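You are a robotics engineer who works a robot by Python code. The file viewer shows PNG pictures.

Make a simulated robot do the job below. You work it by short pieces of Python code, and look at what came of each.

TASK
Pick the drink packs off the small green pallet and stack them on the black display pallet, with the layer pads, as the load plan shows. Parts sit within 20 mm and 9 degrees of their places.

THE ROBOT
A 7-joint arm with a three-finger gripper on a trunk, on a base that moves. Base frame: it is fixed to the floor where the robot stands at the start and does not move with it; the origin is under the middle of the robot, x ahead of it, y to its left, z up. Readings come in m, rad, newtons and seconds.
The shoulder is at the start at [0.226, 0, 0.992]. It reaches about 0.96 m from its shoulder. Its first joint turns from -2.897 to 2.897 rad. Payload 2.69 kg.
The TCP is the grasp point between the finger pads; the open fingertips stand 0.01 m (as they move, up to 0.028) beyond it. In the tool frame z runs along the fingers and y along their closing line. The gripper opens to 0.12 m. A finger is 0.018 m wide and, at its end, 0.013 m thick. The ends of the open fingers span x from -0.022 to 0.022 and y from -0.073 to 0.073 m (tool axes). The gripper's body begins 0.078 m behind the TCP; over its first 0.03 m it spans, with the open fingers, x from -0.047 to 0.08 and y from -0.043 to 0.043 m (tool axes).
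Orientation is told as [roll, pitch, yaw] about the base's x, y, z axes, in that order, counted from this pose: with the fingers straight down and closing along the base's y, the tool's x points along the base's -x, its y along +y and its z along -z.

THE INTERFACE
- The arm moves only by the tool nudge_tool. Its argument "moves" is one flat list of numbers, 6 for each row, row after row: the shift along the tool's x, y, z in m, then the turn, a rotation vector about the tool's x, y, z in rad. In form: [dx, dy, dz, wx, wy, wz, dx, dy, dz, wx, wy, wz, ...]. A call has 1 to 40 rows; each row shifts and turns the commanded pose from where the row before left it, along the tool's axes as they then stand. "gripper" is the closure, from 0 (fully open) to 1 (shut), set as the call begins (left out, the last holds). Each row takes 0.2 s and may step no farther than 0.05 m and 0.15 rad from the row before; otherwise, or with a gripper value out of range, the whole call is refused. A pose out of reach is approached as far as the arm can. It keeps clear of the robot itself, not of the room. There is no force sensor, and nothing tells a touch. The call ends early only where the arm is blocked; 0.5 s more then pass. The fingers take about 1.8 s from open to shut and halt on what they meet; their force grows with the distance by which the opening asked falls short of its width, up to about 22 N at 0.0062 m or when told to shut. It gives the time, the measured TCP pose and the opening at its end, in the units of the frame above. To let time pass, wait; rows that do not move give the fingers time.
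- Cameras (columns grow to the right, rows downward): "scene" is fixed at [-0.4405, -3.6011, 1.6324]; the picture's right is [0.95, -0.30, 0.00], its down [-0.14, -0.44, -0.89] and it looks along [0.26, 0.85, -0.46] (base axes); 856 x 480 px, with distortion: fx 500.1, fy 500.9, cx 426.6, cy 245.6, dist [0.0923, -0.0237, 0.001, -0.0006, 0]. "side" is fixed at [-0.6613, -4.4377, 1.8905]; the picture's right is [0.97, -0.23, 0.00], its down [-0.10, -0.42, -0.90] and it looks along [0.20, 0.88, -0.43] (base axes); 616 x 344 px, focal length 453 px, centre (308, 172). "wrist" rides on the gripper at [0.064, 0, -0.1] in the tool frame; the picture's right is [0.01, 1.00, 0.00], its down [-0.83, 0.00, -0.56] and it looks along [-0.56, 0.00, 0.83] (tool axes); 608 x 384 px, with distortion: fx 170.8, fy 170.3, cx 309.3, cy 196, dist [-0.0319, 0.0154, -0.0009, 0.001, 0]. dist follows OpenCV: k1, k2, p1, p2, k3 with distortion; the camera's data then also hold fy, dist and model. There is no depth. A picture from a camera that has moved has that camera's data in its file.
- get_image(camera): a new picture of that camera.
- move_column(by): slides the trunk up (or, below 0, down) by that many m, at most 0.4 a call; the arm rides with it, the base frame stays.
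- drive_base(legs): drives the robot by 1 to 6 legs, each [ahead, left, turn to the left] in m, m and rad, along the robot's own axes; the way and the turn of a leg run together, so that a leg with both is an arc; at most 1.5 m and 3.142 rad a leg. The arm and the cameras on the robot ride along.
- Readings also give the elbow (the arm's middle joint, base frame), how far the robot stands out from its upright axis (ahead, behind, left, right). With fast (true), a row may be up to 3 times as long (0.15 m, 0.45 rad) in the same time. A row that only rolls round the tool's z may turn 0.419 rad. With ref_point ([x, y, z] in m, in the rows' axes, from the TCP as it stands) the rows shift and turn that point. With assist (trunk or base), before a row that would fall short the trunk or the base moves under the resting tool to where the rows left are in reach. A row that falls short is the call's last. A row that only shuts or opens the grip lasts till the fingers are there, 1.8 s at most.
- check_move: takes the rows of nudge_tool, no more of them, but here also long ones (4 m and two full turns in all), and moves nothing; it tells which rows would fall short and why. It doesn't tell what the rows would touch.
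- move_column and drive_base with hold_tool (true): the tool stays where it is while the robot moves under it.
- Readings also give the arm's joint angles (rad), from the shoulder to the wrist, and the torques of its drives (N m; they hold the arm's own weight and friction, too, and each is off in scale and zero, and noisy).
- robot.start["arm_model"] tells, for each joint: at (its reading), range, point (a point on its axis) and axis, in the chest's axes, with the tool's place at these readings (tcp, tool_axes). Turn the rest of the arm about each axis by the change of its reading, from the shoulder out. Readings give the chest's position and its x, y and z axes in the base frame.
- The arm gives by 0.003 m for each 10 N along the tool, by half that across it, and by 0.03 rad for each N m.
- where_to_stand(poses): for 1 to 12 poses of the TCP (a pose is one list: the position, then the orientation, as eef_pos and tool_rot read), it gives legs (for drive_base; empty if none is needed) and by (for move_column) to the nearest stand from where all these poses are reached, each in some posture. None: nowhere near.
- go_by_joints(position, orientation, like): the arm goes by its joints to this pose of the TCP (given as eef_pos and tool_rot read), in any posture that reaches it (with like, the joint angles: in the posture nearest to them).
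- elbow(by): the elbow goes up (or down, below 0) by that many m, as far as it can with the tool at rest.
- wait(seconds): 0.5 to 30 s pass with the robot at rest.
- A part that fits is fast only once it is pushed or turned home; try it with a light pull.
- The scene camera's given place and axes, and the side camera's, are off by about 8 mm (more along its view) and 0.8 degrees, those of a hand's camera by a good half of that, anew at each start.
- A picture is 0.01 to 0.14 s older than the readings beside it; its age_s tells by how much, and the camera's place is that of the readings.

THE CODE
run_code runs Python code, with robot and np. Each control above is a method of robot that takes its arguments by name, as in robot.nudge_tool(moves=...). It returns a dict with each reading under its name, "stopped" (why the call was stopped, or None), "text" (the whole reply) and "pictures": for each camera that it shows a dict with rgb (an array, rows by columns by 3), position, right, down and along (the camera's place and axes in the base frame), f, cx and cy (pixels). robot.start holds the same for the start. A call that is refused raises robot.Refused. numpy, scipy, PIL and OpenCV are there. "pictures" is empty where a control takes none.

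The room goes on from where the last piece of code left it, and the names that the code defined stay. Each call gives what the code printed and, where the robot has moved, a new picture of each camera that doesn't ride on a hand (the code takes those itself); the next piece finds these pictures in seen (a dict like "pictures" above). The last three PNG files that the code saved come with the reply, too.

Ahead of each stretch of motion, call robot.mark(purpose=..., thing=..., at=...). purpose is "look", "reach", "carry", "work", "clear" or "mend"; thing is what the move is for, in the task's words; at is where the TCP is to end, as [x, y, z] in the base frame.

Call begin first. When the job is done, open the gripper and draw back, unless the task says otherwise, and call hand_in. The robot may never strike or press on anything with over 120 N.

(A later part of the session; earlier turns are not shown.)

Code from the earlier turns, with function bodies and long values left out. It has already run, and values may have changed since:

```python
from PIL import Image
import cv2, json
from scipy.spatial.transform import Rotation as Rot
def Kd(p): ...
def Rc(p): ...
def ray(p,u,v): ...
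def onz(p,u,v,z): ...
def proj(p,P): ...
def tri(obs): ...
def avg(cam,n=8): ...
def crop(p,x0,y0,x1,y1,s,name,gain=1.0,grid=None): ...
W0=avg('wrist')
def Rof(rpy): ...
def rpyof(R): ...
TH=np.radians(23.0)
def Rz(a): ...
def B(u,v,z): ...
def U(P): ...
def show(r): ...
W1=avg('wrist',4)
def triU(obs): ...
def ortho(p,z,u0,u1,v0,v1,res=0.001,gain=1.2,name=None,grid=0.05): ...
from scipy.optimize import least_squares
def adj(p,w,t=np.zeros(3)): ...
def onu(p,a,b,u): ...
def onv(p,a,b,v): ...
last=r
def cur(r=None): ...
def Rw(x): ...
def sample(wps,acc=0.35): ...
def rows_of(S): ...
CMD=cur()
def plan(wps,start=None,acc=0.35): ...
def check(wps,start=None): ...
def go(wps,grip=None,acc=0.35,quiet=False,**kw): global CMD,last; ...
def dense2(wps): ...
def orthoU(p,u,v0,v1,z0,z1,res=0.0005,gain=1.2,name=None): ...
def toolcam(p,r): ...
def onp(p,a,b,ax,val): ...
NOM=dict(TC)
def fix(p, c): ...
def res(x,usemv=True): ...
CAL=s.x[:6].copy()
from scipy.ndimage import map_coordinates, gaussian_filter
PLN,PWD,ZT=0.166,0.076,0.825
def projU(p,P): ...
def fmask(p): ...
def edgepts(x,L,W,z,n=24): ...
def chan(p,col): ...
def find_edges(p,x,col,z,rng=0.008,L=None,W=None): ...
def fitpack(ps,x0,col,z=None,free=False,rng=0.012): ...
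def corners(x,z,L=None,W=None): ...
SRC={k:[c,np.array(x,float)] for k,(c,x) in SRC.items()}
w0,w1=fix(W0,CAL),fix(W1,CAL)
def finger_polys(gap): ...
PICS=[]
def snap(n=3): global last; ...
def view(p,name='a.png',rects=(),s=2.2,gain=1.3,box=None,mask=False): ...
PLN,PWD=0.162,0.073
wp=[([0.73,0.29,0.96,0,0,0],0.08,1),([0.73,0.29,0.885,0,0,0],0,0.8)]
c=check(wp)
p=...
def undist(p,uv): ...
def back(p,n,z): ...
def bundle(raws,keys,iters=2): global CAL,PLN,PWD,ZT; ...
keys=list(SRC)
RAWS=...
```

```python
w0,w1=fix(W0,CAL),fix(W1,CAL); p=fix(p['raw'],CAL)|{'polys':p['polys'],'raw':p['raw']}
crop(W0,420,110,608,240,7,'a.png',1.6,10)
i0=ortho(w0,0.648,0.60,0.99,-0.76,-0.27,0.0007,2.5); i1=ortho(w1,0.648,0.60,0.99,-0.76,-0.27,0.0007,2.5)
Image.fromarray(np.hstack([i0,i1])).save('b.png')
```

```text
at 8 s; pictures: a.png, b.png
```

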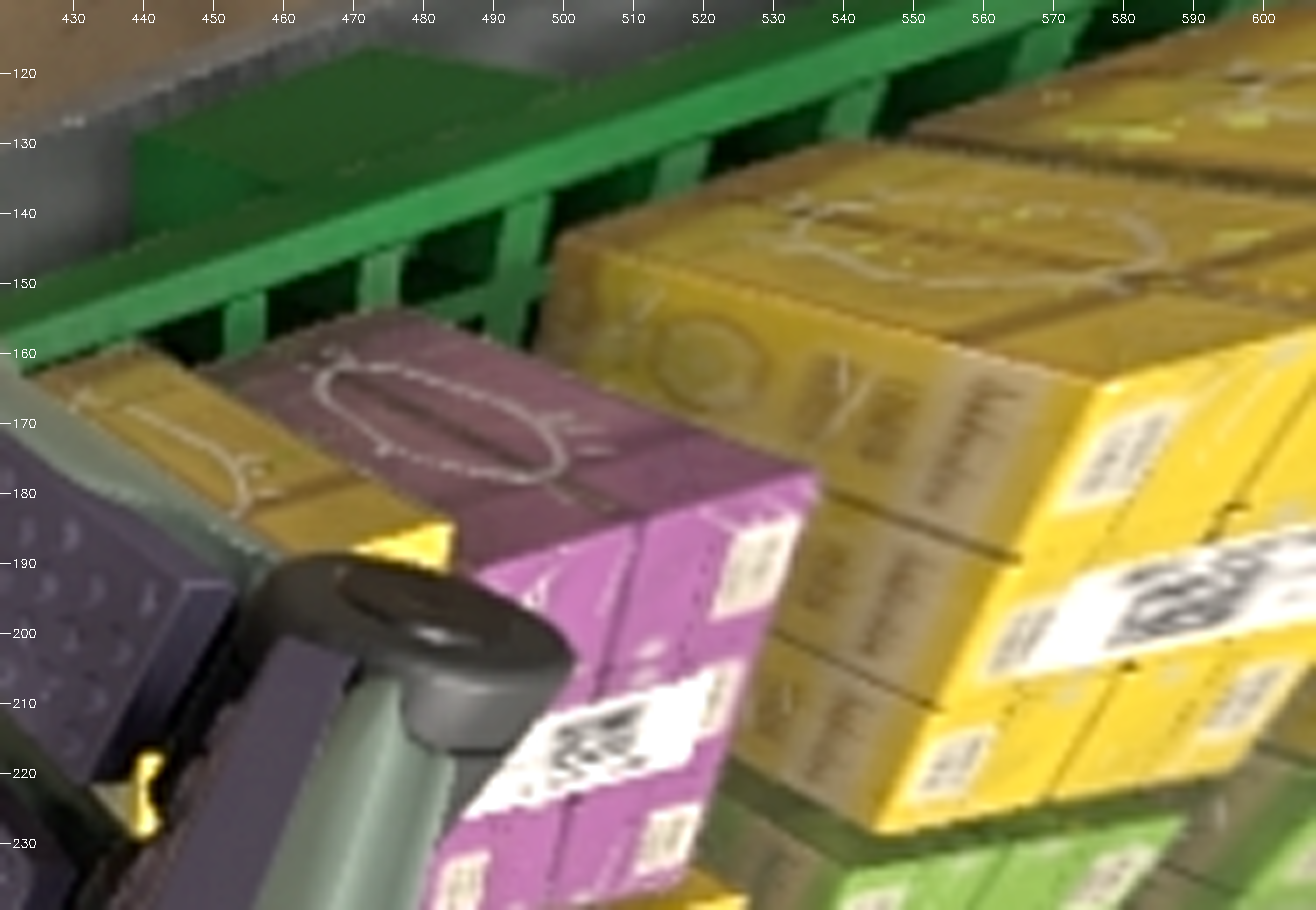

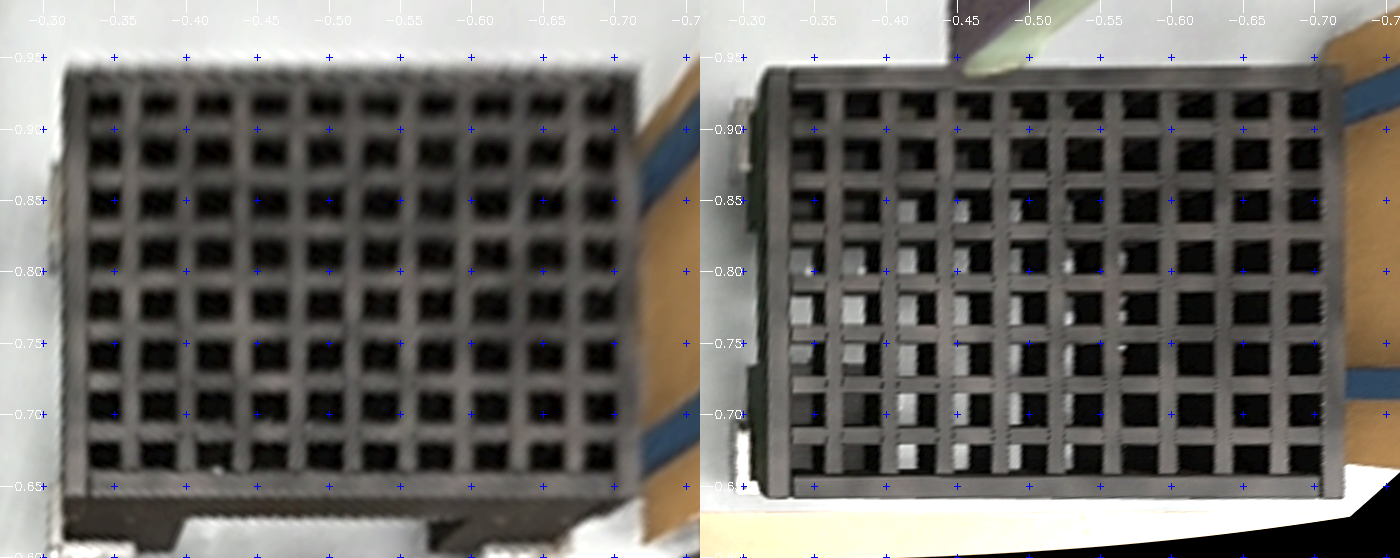

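```python
def height(p,top,bot,z):
    T=U(onz(p,*top,z)); zs=np.arange(z-0.2,z,0.0005)
    e=np.linalg.norm(projU(p,np.c_[np.full_like(zs,T[0]),np.full_like(zs,T[1]),zs])-bot,axis=1); return T,z-zs[e.argmin()],e.min()
print(height(w0,(576.5,164.5),(499,143.3),ZT)); print(height(w0,(536.5,177),(478,153.8),ZT)); print(height(w0,(484,184.5),(439.5,158.3),ZT))
for z in (0.645,0.65,0.655):
    print(z,[U(onz(w1,*uv,z))[:2] for uv in[(253,34.3),(16,14),(131,173.7),(269.5,174.3)]])
    print(z,[U(onz(w0,*uv,z))[:2] for uv in[(338,188),(228.5,224),(271,271),(360.5,247)]])
g0=[0.7325,0.3005,0.812,0,0,-1.6]
for yaw in(90,-90):
    check([([0.7325,0.30,0.97,0,0,-1.6],0.03,1),([0.70,-0.61,0.97,0,0,yaw],0.05,1),([0.70,-0.61,0.77,0,0,yaw],0,1)],start=np.array(g0))
```

```text
(array([0.6515, 0.072 , 0.8222]), np.float64(0.12750000000000805), np.float64(0.5413900367641363))
(array([0.6554, 0.0243, 0.8222]), np.float64(0.12000000000000888), np.float64(0.5124069905655404))
(array([ 0.637 , -0.0563,  0.8222]), np.float64(0.128000000000008), np.float64(0.7835406775487581))
0.645 [array([ 0.6411, -0.3176]), array([ 0.6407, -0.7223]), array([ 0.9446, -0.7249]), array([ 0.9416, -0.3189])]
0.645 [array([ 0.6488, -0.3135]), array([ 0.6382, -0.7132]), array([ 0.9417, -0.7178]), array([ 0.9406, -0.3147])]
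0.65 [array([ 0.642 , -0.3164]), array([ 0.6416, -0.7165]), array([ 0.9421, -0.7191]), array([ 0.9391, -0.3176])]
0.65 [array([ 0.6457, -0.3133]), array([ 0.6352, -0.7084]), array([ 0.9353, -0.713 ]), array([ 0.9342, -0.3145])]
0.655 [array([ 0.6429, -0.3151]), array([ 0.6426, -0.7107]), array([ 0.9395, -0.7133]), array([ 0.9367, -0.3164])]
0.655 [array([ 0.6426, -0.313 ]), array([ 0.6322, -0.7037]), array([ 0.9289, -0.7082]), array([ 0.9278, -0.3142])]
29 rows: would fall short: row 15, 16, 17, 18, 19, 20, 21, 22, 23, 24 (row 15: joint 6, 7 at its end (1 is at the shoulder); short by 0.022 m and 0.035 rad; another posture of the arm reaches the last pose; with assist the robot looks for a place from which the rows are in reach)
29 rows: every row is in reach
at 8 s; pictures: scene, side
```

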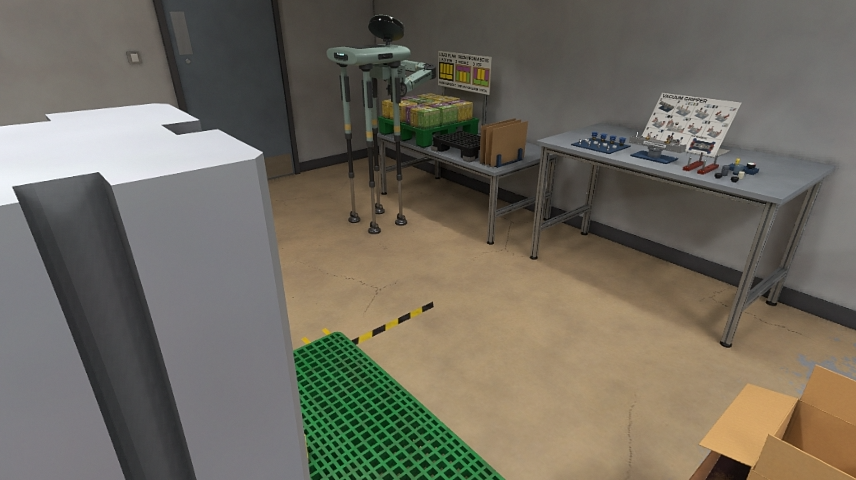

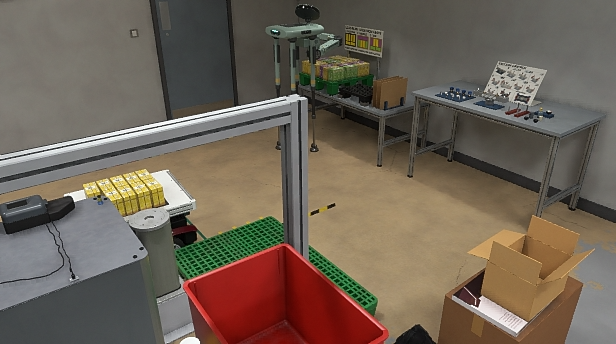

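```python
PH=0.127; ZB=0.649; CB=np.array([0.7915,-0.517])
def clo(gap): return float(np.clip((0.1199-gap)/(0.1199-0.086)*0.28,0,1))
def grip(g,n=1):
    global last
    last=robot.nudge_tool(moves=[0.]*6*n,gripper=float(g))
    e=cur()-CMD; print(' grip t',last['t'],'gap',last['finger_gap'],'meas-cmd',np.round(e*[1000,1000,1000,1,1,1],1),last['stopped'])
x=SRC['a6'][1]
robot.mark(purpose='reach',thing='yellow drink pack',at=B(x[0],x[1],0.812).tolist())
go([([x[0],x[1],0.862,0,0,x[2]],0.008,0.5),([x[0],x[1],0.812,0,0,x[2]],0,0.4)])
grip(0.5)
p=snap(); view(p,rects=[corners(x,ZT)])
print(fitpack([p],x,'Y',free=True))
```

```text
t 9.3 uvz [0.733  0.2997 0.8111] rot [-0.11  0.17 -1.46] gap 0.086 stopped None
 q [-0.012, 1.707, -1.52, 1.951, -1.422, 1.567, -1.134] elbow [ 0.8453 -0.0431  1.0416] base [ 0.2666 -0.0877] 1.29 chestz 0.9925
 tq [0.9, 16.08, 11.47, -0.4, -0.08, -0.11, 0.11]
 rows 5 meas-cmd mm/deg [ 0.4 -0.7 -0.9 -0.1  0.2  0.1]
 grip t 10.1 gap 0.0747 meas-cmd [-0.5  0.9 -0.6  0.1  0.1  0.2] None
{'x': array([ 0.7352,  0.3002, -1.5443]), 'dims': array([0.1636, 0.0735]), 'n': array([13, 23, 12,  0]), 'rms': 0.10310263964011226}
at 10 s; pictures: scene, side, a.png
```

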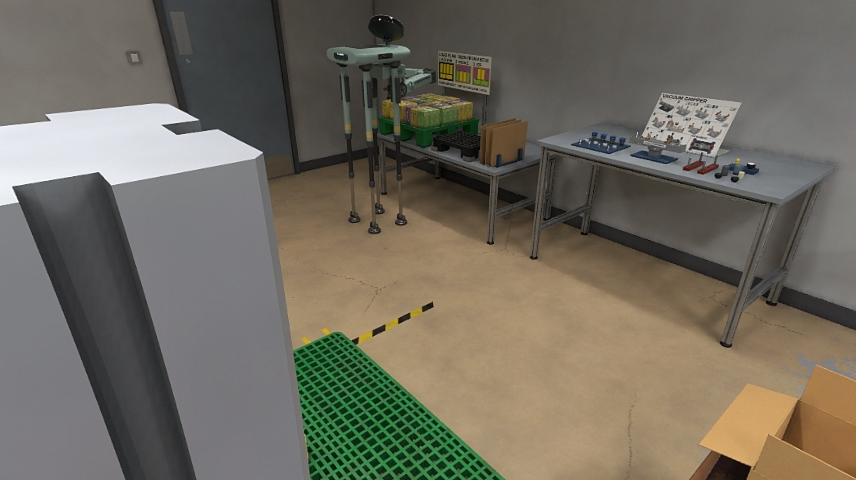

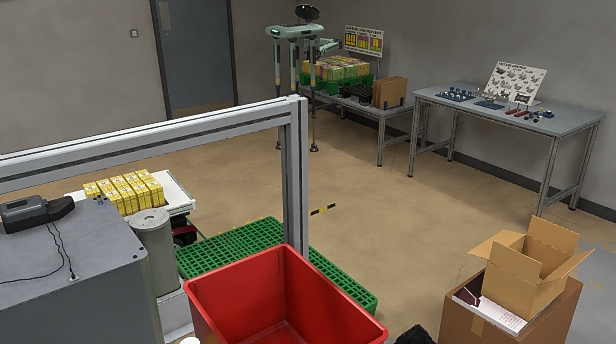

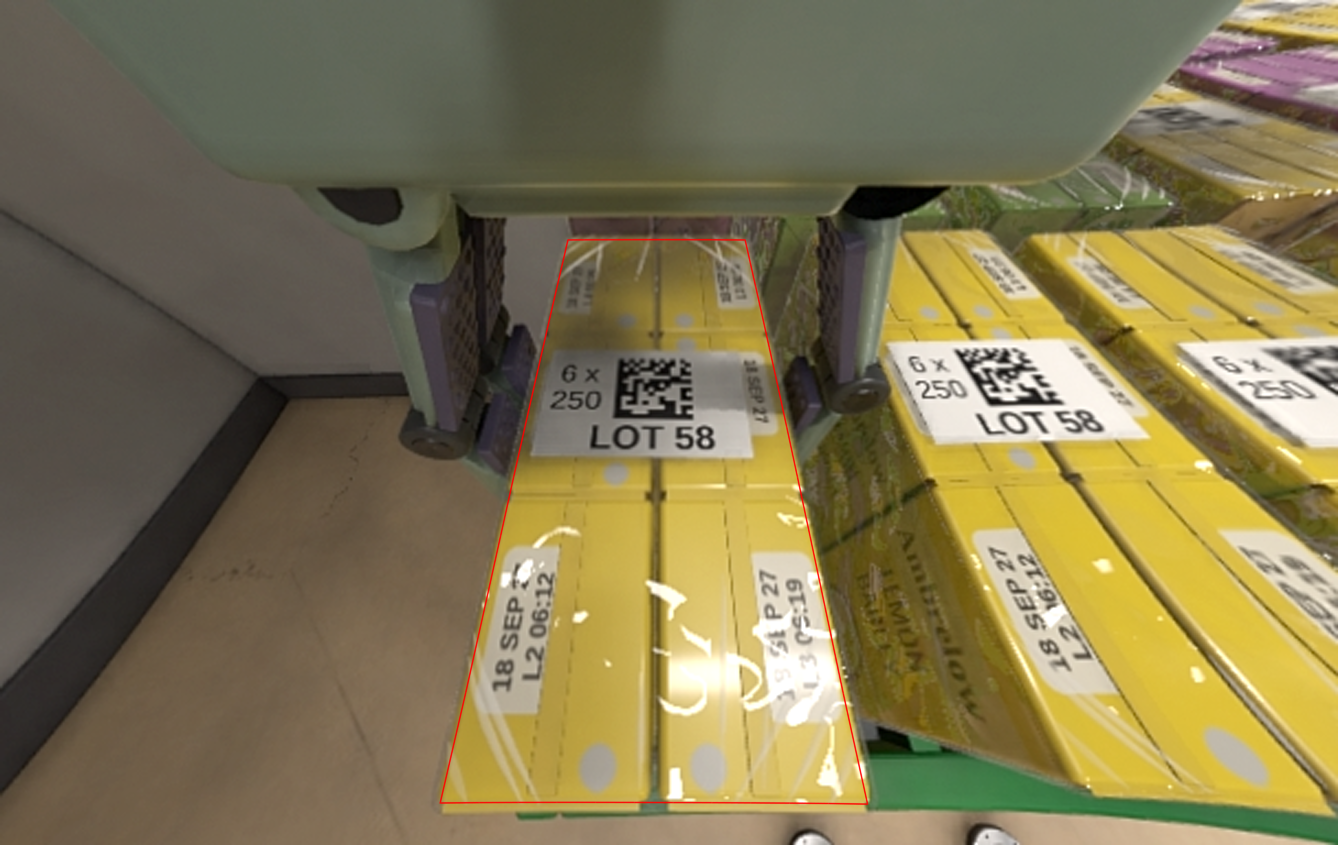

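```python
TG={}
LU,XU=0.0425+0.004,0.089+0.004
LV=[-0.1445,-0.0495,0.0495,0.1445]; XV=0.095
t=[CB[0]-XU,CB[1]-XV]
wp=[([CMD[0],CMD[1],0.975,0,0,CMD[5]],(0.02,0.03),0.6),([0.85,-0.17,0.975,0,0,-45],0.25,0.9),([t[0],t[1],0.975,0,0,-90],(0.10,0.12),0.9),([t[0],t[1],0.795,0,0,-90],0,0.7)]
S=plan(wp,acc=0.25); print(S.round(3))
c=check(wp)
if c['every row is in reach']:
    robot.mark(purpose='carry',thing='yellow drink pack',at=B(t[0],t[1],0.766).tolist())
    go(wp,acc=0.25)
    p=snap(); 
    PAL=np.array([[CB[0]+a*0.15,CB[1]+b*0.2,ZB] for a,b in((1,1),(1,-1),(-1,-1),(-1,1))])
    view(p,rects=[corners([cur()[0],cur()[1],-90],cur()[2]+0.011),PAL],gain=1.8)
```

```text
[[  0.733   0.3     0.812   0.      0.     -1.585]
 [  0.733   0.3     0.818   0.      0.     -1.585]
 [  0.733   0.3     0.836   0.      0.     -1.585]
 [  0.733   0.3     0.864   0.      0.     -1.585]
 [  0.733   0.3     0.892   0.      0.     -1.585]
 [  0.733   0.3     0.921   0.      0.     -1.585]
 [  0.733   0.3     0.95    0.      0.     -1.585]
 [  0.737   0.284   0.974   0.      0.     -3.09 ]
 [  0.747   0.243   0.975   0.      0.     -6.861]
 [  0.757   0.201   0.975   0.      0.    -10.721]
 [  0.768   0.16    0.975   0.      0.    -14.582]
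 [  0.778   0.118   0.975   0.      0.    -18.443]
 [  0.789   0.076   0.975   0.      0.    -22.303]
 [  0.798   0.034   0.975   0.      0.    -26.195]
 [  0.806  -0.008   0.975   0.      0.    -30.156]
 [  0.812  -0.051   0.975   0.      0.    -34.181]
 [  0.815  -0.094   0.975   0.      0.    -38.263]
 [  0.816  -0.137   0.975   0.      0.    -42.393]
 [  0.815  -0.18    0.975   0.      0.    -46.561]
 [  0.812  -0.223   0.975   0.      0.    -50.755]
 [  0.806  -0.266   0.975   0.      0.    -54.963]
 [  0.798  -0.308   0.975   0.      0.    -59.17 ]
 [  0.787  -0.35    0.975   0.      0.    -63.365]
 [  0.774  -0.391   0.975   0.      0.    -67.534]
 [  0.76   -0.432   0.975   0.      0.    -71.687]
 [  0.746  -0.473   0.975   0.      0.    -75.84 ]
 [  0.732  -0.514   0.975   0.      0.    -79.992]
 [  0.719  -0.553   0.97    0.      0.    -84.007]
 [  0.708  -0.585   0.949   0.      0.    -87.246]
 [  0.702  -0.603   0.917   0.      0.    -89.101]
 [  0.699  -0.611   0.883   0.      0.    -89.855]
 [  0.698  -0.612   0.849   0.      0.    -90.   ]
 [  0.698  -0.612   0.819   0.      0.    -90.   ]
 [  0.698  -0.612   0.801   0.      0.    -90.   ]
 [  0.698  -0.612   0.795   0.      0.    -90.   ]]
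34 rows: every row is in reach
at 10 s; pictures: scene, side
```

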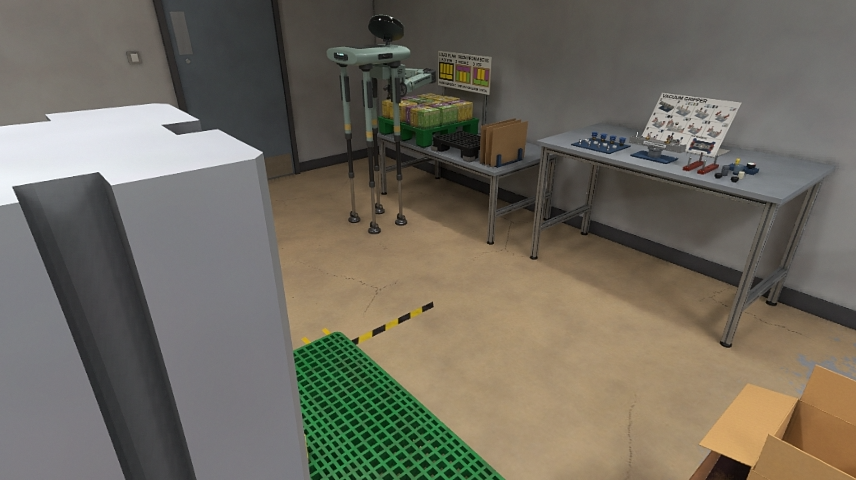

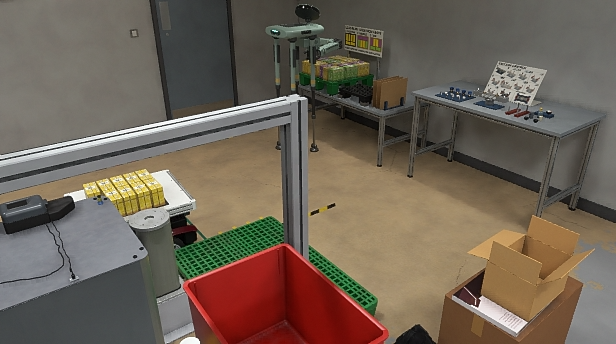

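```python
def ok(c): return c['text'].startswith('every row is in reach')
robot.mark(purpose='carry',thing='yellow drink pack',at=B(t[0],t[1],0.766).tolist())
go([([CMD[0],CMD[1],0.86,0,0,CMD[5]],0,0.6)],acc=0.25)
p=snap(); view(p,rects=[corners([cur()[0],cur()[1],cur()[5]],cur()[2]+0.0115)])
```

```text
t 12.3 uvz [0.7311 0.299  0.8605] rot [ 0.    0.11 -1.34] gap 0.0747 stopped None
 q [-0.007, 1.768, -1.433, 1.934, -1.337, 1.625, -1.14] elbow [ 0.843  -0.0436  1.0685] base [ 0.2666 -0.0877] 1.29 chestz 0.9923
 tq [0.87, 19.81, 17.6, -1.77, 0.04, -0.03, 0.09]
 rows 5 meas-cmd mm/deg [-1.5 -1.4  0.5  0.   0.1  0.2]
at 12 s; pictures: scene, side, a.png
```

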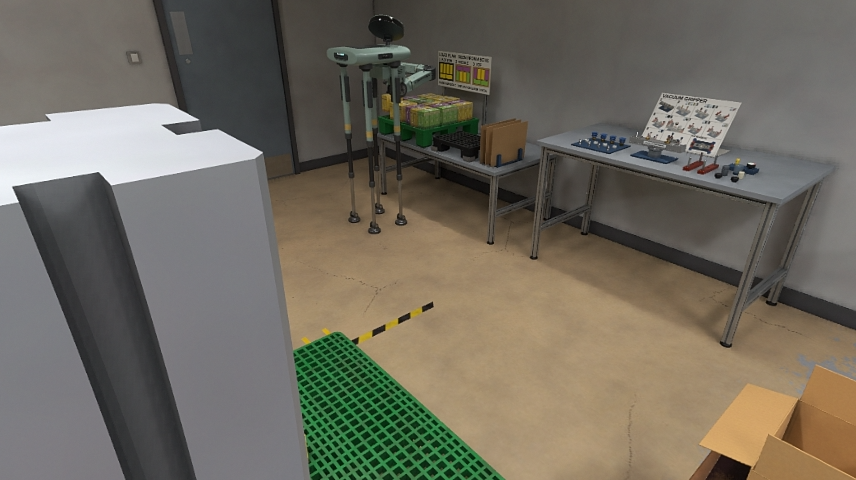

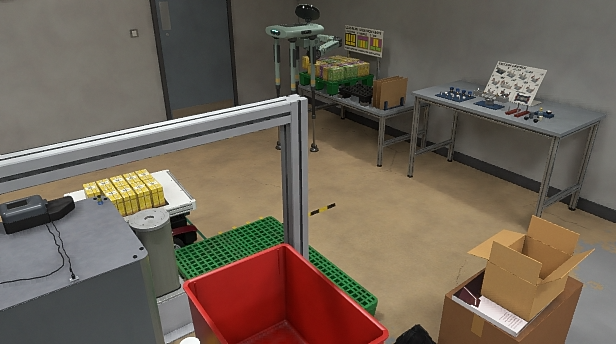

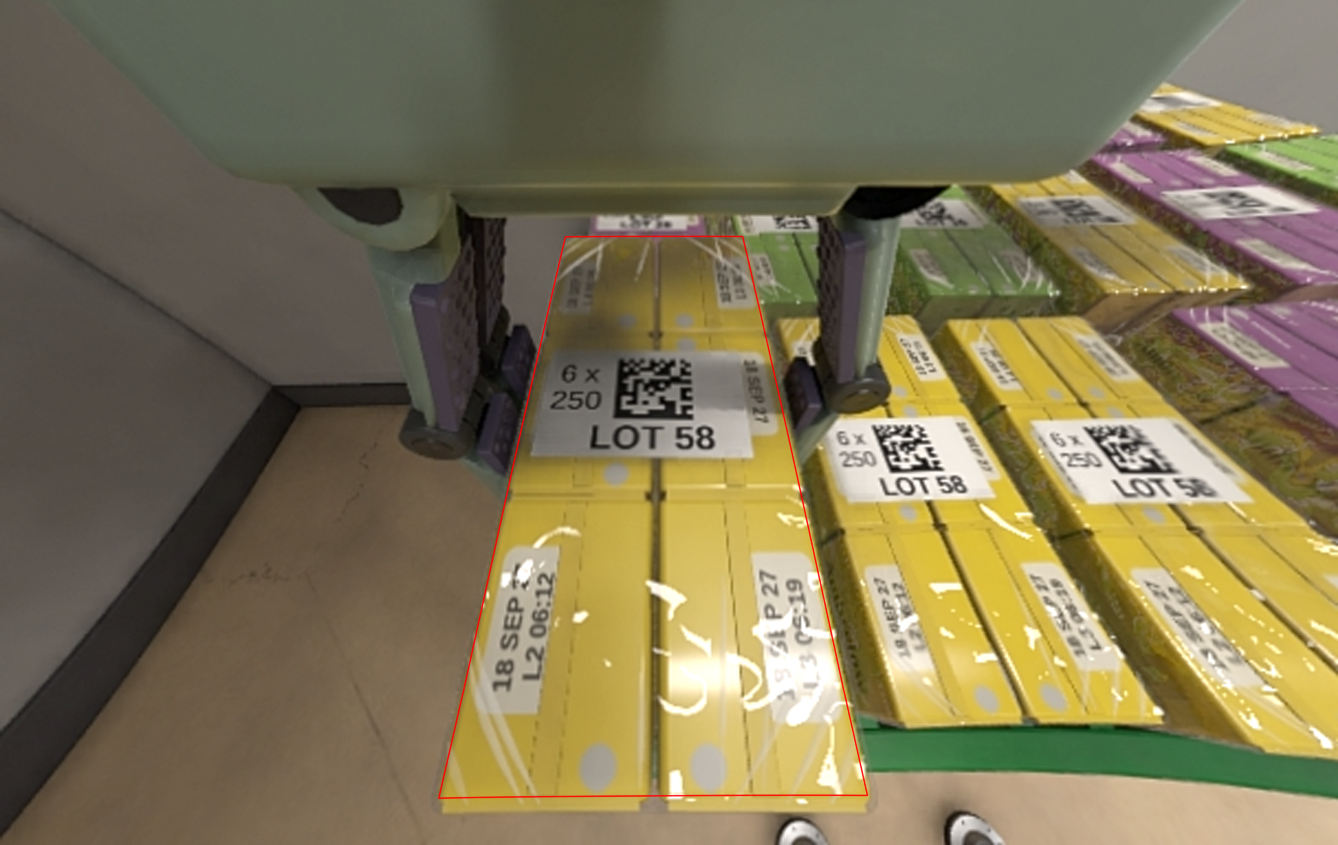

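```python
wp=[([CMD[0],CMD[1],0.99,0,0,CMD[5]],(0.04,0.08),0.7),([0.85,-0.17,0.99,0,0,-45],0.25,0.9),([t[0],t[1],0.96,0,0,-90],(0.10,0.10),0.9),([t[0],t[1],0.79,0,0,-90],0,0.7)]
c=check(wp)
PAL=np.array([[CB[0]+a*0.15,CB[1]+b*0.2,ZB] for a,b in((1,1),(1,-1),(-1,-1),(-1,1))])
if ok(c):
    go(wp,acc=0.25)
    p=snap(); 
    view(p,rects=[corners([cur()[0],cur()[1],cur()[5]],cur()[2]+0.011),PAL],gain=1.8)
```

```text
32 rows: every row is in reach
t 19.9 uvz [ 0.7    -0.6122  0.789 ] rot [ -0.29   0.17 -89.86] gap 0.0747 stopped None
 q [1.976, 1.625, -1.545, 1.538, -1.517, 1.602, -1.995] elbow [ 0.3858 -0.4331  1.0127] base [ 0.2666 -0.0877] 1.29 chestz 0.9918
 tq [0.95, 26.34, 18.49, 0.0, 0.06, -0.01, 0.07]
 rows 33 meas-cmd mm/deg [ 1.5 -0.2 -1.  -0.3  0.2  0.1]
at 20 s; pictures: scene, side, a.png
```

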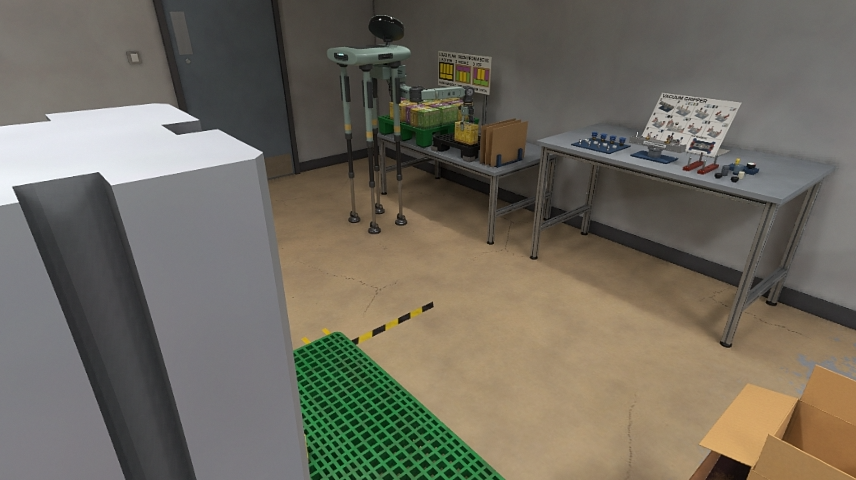

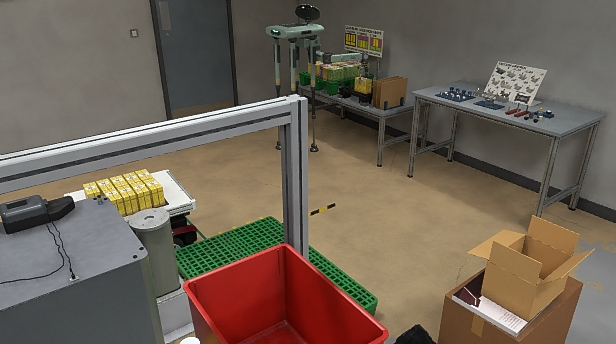

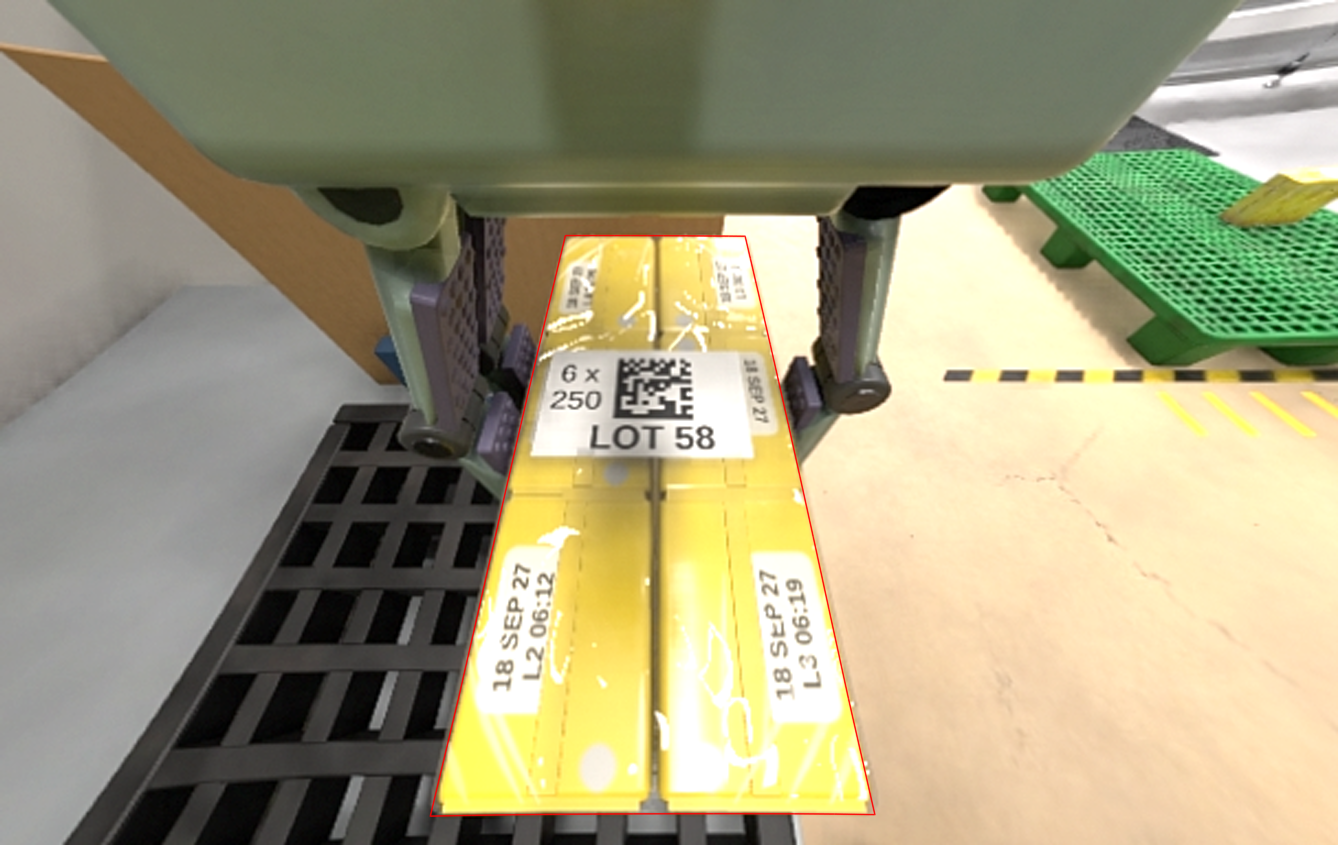

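```python
ortho(p,ZB,0.60,0.99,-0.76,-0.45,0.0005,2.0,name='a.png')
AM=robot.start['arm_model']
def fk(q):
    P=np.array(AM['point'],float);A=np.array(AM['axis'],float);T=np.array(AM['tcp'],float);dq=np.array(q)-AM['at']
    for i in range(7):
        R=Rot.from_rotvec(A[i]/np.linalg.norm(A[i])*dq[i]).as_matrix()
        T=P[i]+R@(T-P[i])
        for j in range(i+1,7): P[j]=P[i]+R@(P[j]-P[i]); A[j]=R@A[j]
    return P,A,T
def dforce(r0,r1):
    P,A,T=fk(r1['joint angles']); J=np.cross(A,T-P)
    d=np.array(r1['joint torques'])-r0['joint torques']
    return -np.linalg.lstsq(J[:5],d[:5],rcond=None)[0]   # change of the force on the tool, chest axes
```

```text
at 20 s; pictures: a.png
```

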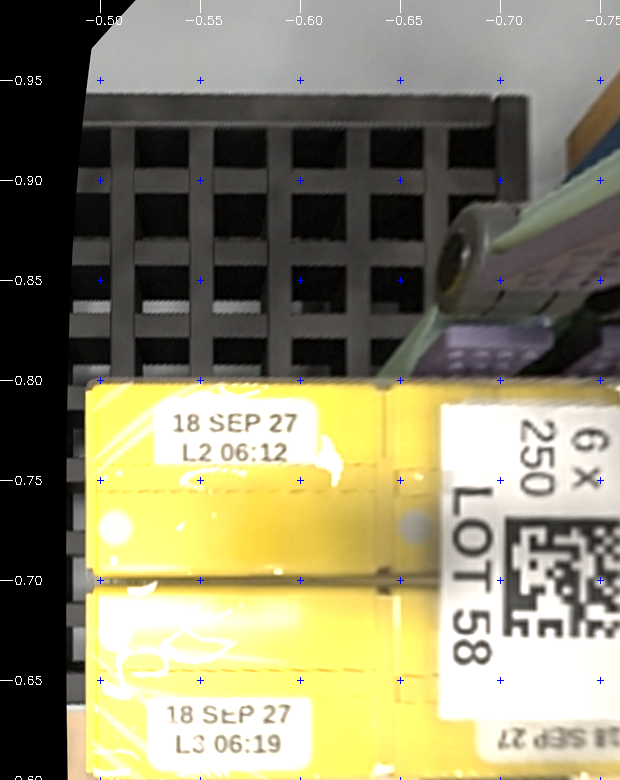

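```python
CB=np.array([0.790,-0.513]); ZB=0.652
t=[CB[0]-XU,CB[1]-XV]
r0=last
go([([t[0]-0.001,t[1],0.78,0,0,-90],0.005,0.4),([t[0]-0.001,t[1],0.7665,0,0,-90],0,0.2)],acc=0.25)
print(dforce(r0,last))
p=snap(); view(p,rects=[corners([cur()[0],cur()[1],cur()[5]],cur()[2]+0.011)],gain=1.2)
```

```text
t 20.9 uvz [ 0.6973 -0.6084  0.7731] rot [  0.06   0.17 -89.75] gap 0.0747 stopped None
 q [1.991, 1.604, -1.564, 1.564, -1.536, 1.578, -1.986] elbow [ 0.3823 -0.428   1.0041] base [ 0.2666 -0.0877] 1.29 chestz 0.9926
 tq [0.27, 19.52, 11.73, -0.09, -0.24, -0.39, -0.02]
 rows 4 meas-cmd mm/deg [ 1.3 -0.4  6.6  0.1  0.2  0.3]
[-1.9124  2.0862 18.2089]
at 21 s; pictures: scene, side, a.png
```

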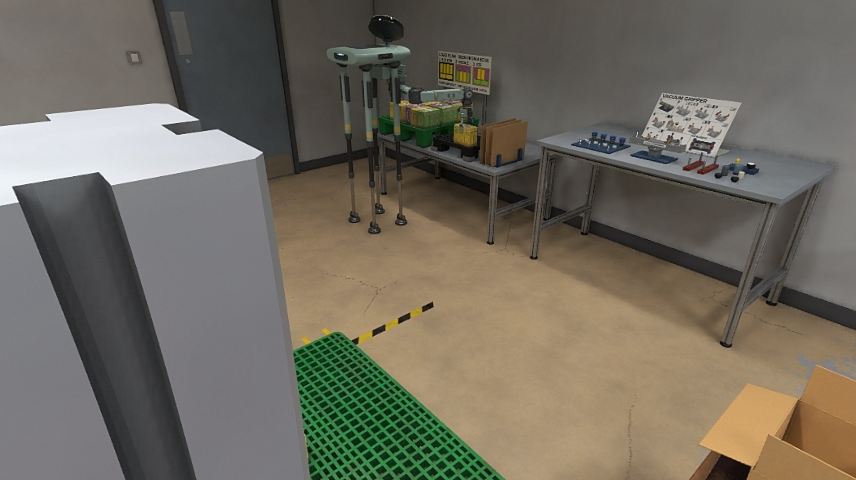

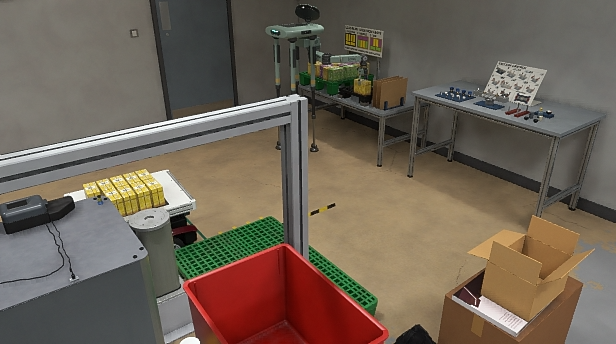

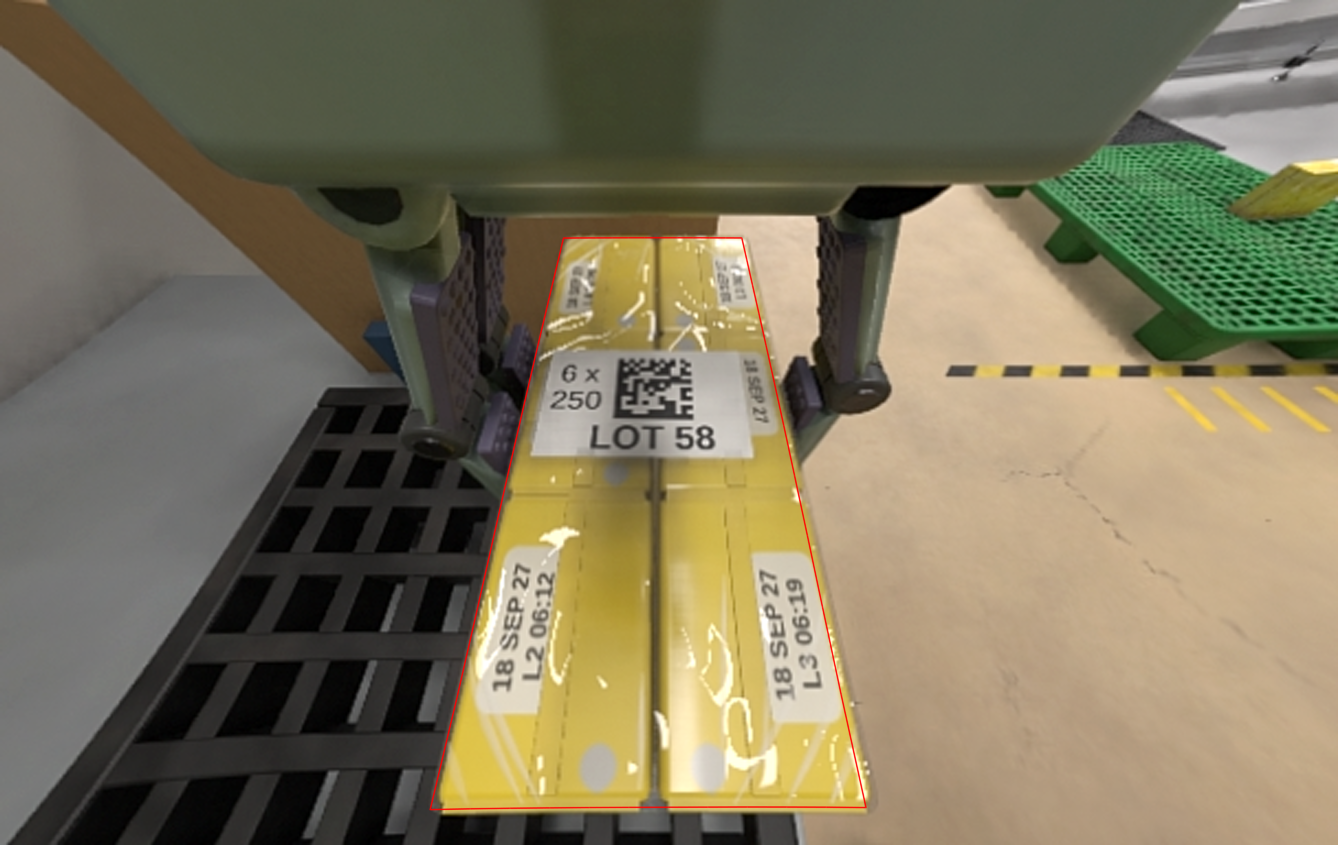

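```python
ZP1=0.773
def ztip(g): return -0.083+np.sqrt(0.061**2-(g/2+0.014-0.03)**2)+0.0508
def RU(x): return Rof(np.radians(x[3:6]))
def from_pt(P,rot,pt):
    x=np.r_[0,0,0,rot]; return np.r_[np.array(P)-RU(x)@np.array(pt),rot]
WR=0.077
def hookpose(x,side,g,off,z,tilt,yaw=None):
    # side=-1: thumb in the tight gap, +1: the two fingers. off: pad corner's distance outside of the pack's face
    yaw=x[2] if yaw is None else yaw
    a=np.radians(yaw); e2=np.array([-np.sin(a),np.cos(a)])
    P=np.r_[x[:2]+side*e2*(WR/2+off),z]
    return from_pt(P,[side*tilt,0,yaw],[0,side*g/2,ztip(g)])
x=SRC['a5'][1]
pre=hookpose(x,-1,0.09,0.003,ZT+0.05,22); print(pre)
wp=[([CMD[0],CMD[1],0.92,0,0,-90],(0.07,0.1),0.9),([0.82,-0.17,0.95,-5,0,-40],0.25,1),(pre+[0,0,0.04,0,0,0],(0.1,0.04),1),(pre,0,0.7)]
c=check(wp)
if ok(c):
    robot.mark(purpose='clear',thing='yellow drink pack',at=B(CMD[0],CMD[1],0.88).tolist())
    grip(clo(0.09))
    robot.mark(purpose='reach',thing='yellow drink pack',at=B(x[0],x[1],0.812).tolist())
    go(wp)
    p=snap(); view(p,rects=[corners(SRC[k][1],ZT) for k in('a5','a4')])
    for k in('a5','a4'): print(k,fitpack([p],SRC[k][1],'Y',free=True))
    ortho(p,ZT,0.62,0.86,0.05,0.27,0.00025,1.1,name='b.png',grid=0.02)
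```

```text
[  0.7338   0.2049   0.8752 -22.       0.       0.7934]
24 rows: every row is in reach
 grip t 22.3 gap 0.0911 meas-cmd [ 1.  -0.2 -1.1  0.1  0.3  0.3] None
t 27.4 uvz [0.733  0.2044 0.8758] rot [-22.06   0.29   0.95] gap 0.0911 stopped None
 q [0.021, 1.979, -1.573, 1.948, -1.061, 1.787, -1.241] elbow [ 0.8228 -0.055   1.1358] base [ 0.2666 -0.0877] 1.29 chestz 0.9916
 tq [0.2, 15.07, 9.63, -1.79, 0.09, 0.29, 0.08]
 rows 24 meas-cmd mm/deg [-0.8 -0.4  0.6 -0.1  0.3  0.2]
a5 {'x': array([0.7342, 0.1957, 0.645 ]), 'dims': array([0.1655, 0.0729]), 'n': array([22, 24, 12, 12]), 'rms': 0.04480124152243656}
a4 {'x': array([0.7312, 0.1062, 0.8125]), 'dims': array([0.1657, 0.0731]), 'n': array([24, 12,  8, 12]), 'rms': 0.02301385452147517}
at 27 s; pictures: scene, side, a.png, b.png
```

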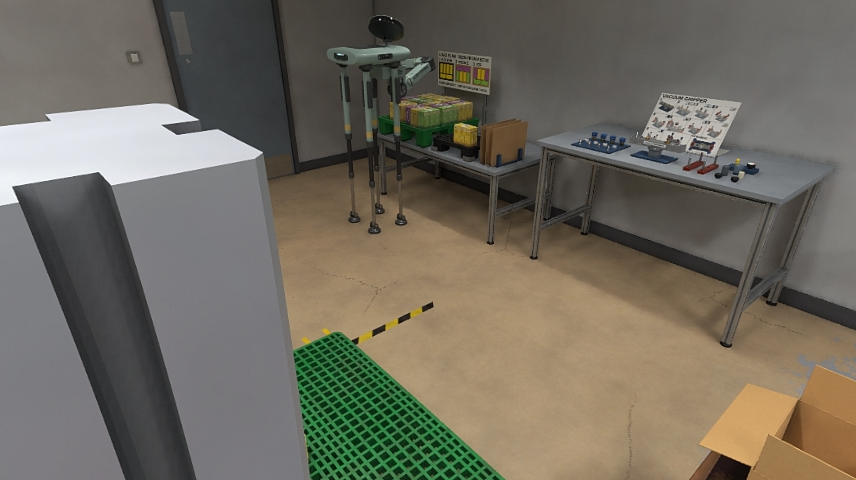

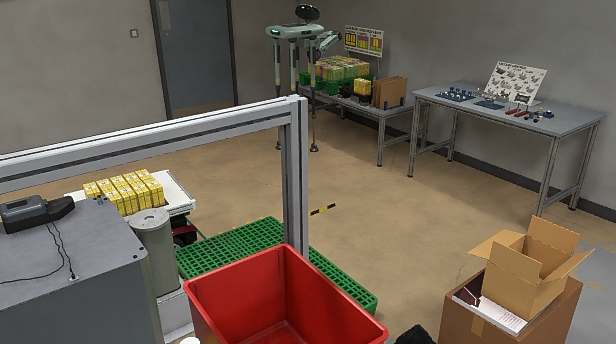

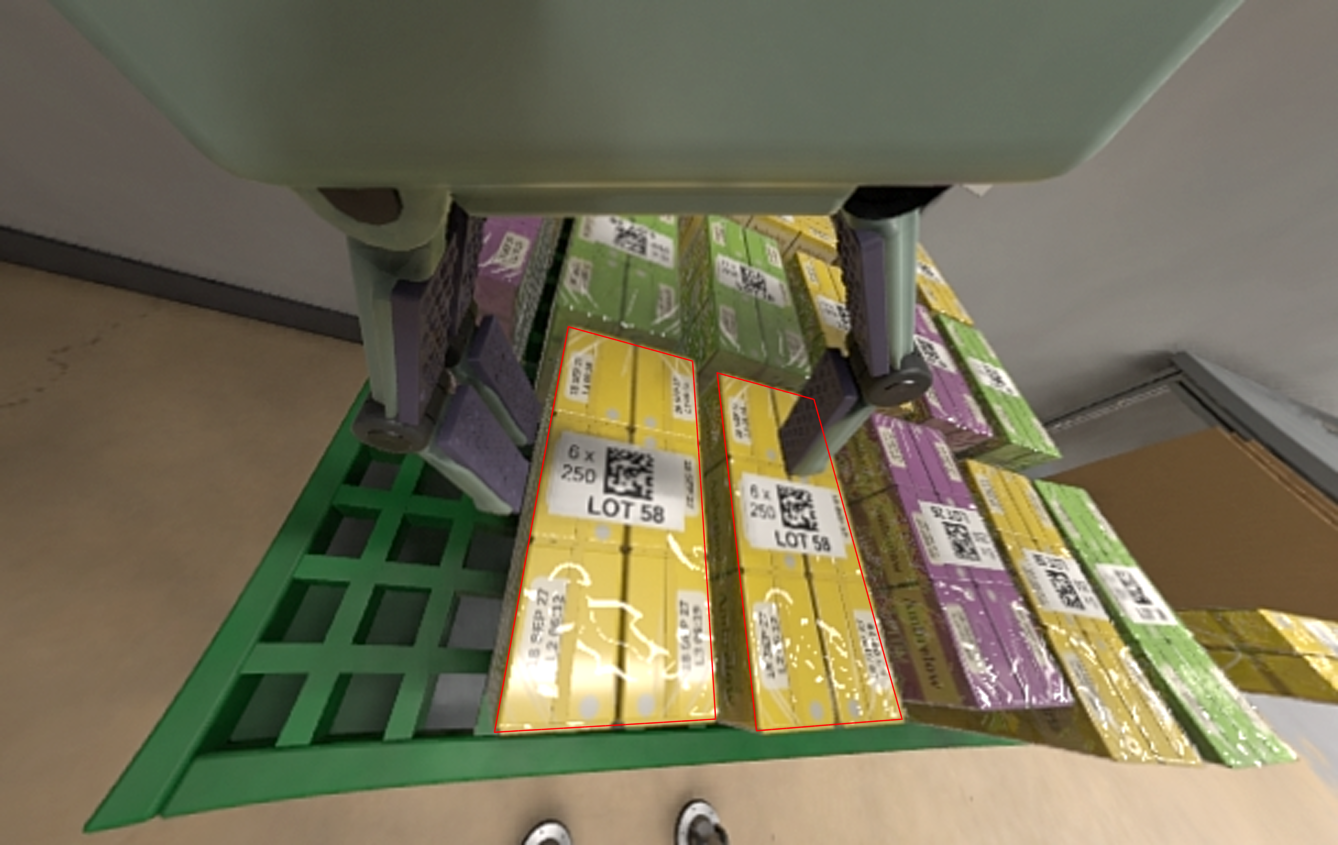

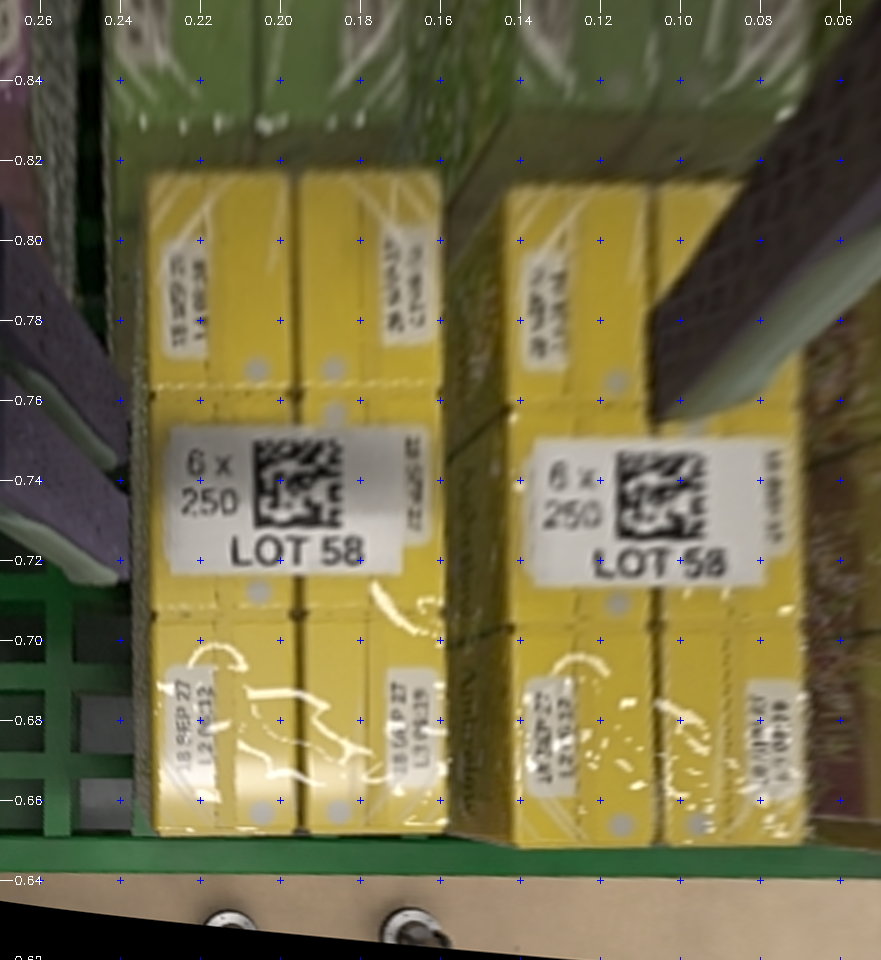

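```python
RAWS+=[(p['raw'],p['polys'],['a5','a4','a3','a2','b5','b4'])]
RAWS+=[(PICS[1]['raw'],PICS[1]['polys'],['a6'])]
bundle(RAWS,keys,1)
p=fix(p['raw'],CAL)|{'polys':p['polys'],'raw':p['raw']}
q=fix(NOM,CAL); g=0.0911
im=cv2.resize((255*np.clip(p['rgb']/255*1.5,0,1)**0.85).astype(np.uint8),None,fx=6,fy=6,interpolation=cv2.INTER_CUBIC)
for sgn,xs in((-1,[(-.0084,.0084)]),(1,[(.0043,.0211),(-.0211,-.0043)])):
    for a,b in xs:
        uv=proj(q,[[a,sgn*g/2,ztip(g)],[b,sgn*g/2,ztip(g)],[b,sgn*g/2,ztip(g)-0.047],[a,sgn*g/2,ztip(g)-0.047]])
        cv2.polylines(im,[(((uv+.5)*6-.5)*16).astype(np.int32)],True,(255,0,0),1,cv2.LINE_AA,4)
Image.fromarray(np.hstack([im[130*6:260*6,180*6:280*6],im[130*6:260*6,350*6:450*6]])).save('a.png'); print(ztip(g))
```

```text
[-0.4241  2.4327  1.5619] [ 0.5244 -0.1094  0.2893] [ 0.0168  0.0099 -0.037   0.0127  0.8236  0.1632  0.0722] 98.51204867310594
[[ 0.043  -0.0372 -0.0802 -0.1379 -0.0413 -0.0528]
 [ 0.1774 -0.0562 -0.1612  0.0223  0.0799 -0.081 ]
 [-0.2306  0.533  -1.2234 -0.1068 -0.1241  0.0298]
 [ 0.2459 -0.0717  0.5414  0.0118  0.0177 -0.0265]
 [-0.0934 -0.2445  0.4266  0.0316 -0.0084  0.0132]]
a1 ['G', array([ 0.7157, -0.1838,  3.2118])]
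a2 ['Y', array([ 0.7156, -0.096 , -1.6767])]
a3 ['P', array([ 0.7352, -0.0115,  1.1039])]
a4 ['Y', array([0.7305, 0.108 , 0.9119])]
a5 ['Y', array([0.7334, 0.1964, 0.775 ])]
a6 ['Y', array([ 0.7319,  0.3001, -1.5514])]
b1 ['G', array([ 0.9115, -0.1808, -0.3966])]
b2 ['P', array([ 0.9118, -0.0847, -1.9005])]
b3 ['Y', array([0.9122, 0.0107, 0.1991])]
b4 ['G', array([ 0.9126,  0.1067, -0.7723])]
b5 ['G', array([ 0.9086,  0.2063, -0.4869])]
b6 ['P', array([ 0.91,  0.3 , -0.  ])]
c1 ['Y', array([ 1.0808, -0.1758,  1.4302])]
c2 ['P', array([ 1.0922, -0.0859, -0.2206])]
c3 ['Y', array([ 1.0704,  0.0564, 89.4677])]
c4 ['Y', array([ 1.1635,  0.0667, 94.0063])]
c5 ['Y', array([ 1.0944,  0.2005, -0.8902])]
c6 ['Y', array([1.0937, 0.2955, 0.8291])]
0.021164758970691498
at 27 s; pictures: a.png
```

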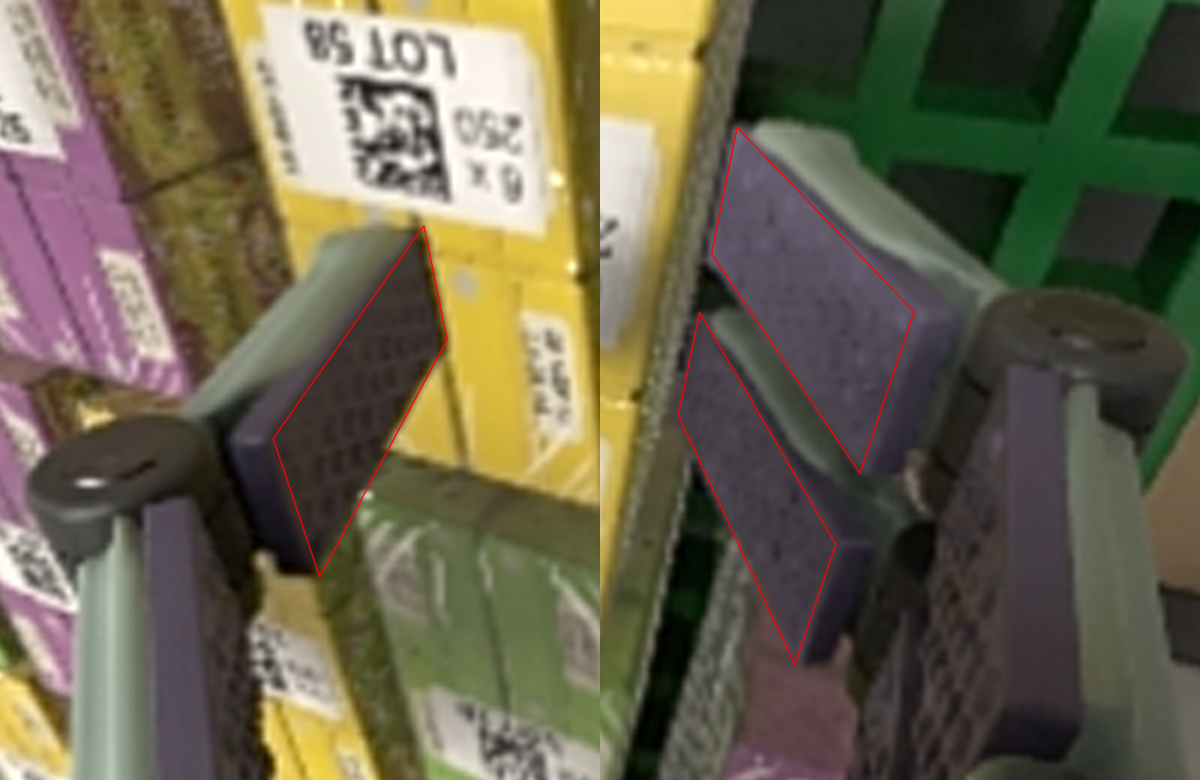

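```python
WR=0.076
x=np.array([0.7337,0.1961,0.75]); g=0.0911
hp=lambda off,dz,tilt: hookpose(x,-1,g,off/1000,ZT+dz/1000,tilt)
r0=last
go([(hp(3,10,22),0.003,0.6),(hp(3,-3.5,22),0,0.15),(hp(-1.5,-6,21),0,0.1),(hp(-2,-10,17),0,0.3)])
print(dforce(r0,last))
p=snap(); view(p,rects=[corners(SRC[k][1],ZT) for k in('a5','a4')],s=3.5,box=(140,10,460,290))
```

```text
t 29.5 uvz [0.7321 0.2091 0.8289] rot [-19.42  -0.17   1.01] gap 0.0956 stopped None
 q [0.023, 1.913, -1.635, 1.995, -1.164, 1.696, -1.215] elbow [ 0.8307 -0.0552  1.1106] base [ 0.2666 -0.0877] 1.29 chestz 0.9919
 tq [-0.67, 9.48, 5.25, -1.05, -0.98, -2.31, 0.03]
 rows 8 meas-cmd mm/deg [-1.4 -0.8  8.4 -2.4 -0.2  0.3]
[-0.2406 -5.3578 21.4217]
at 30 s; pictures: scene, side, a.png
```

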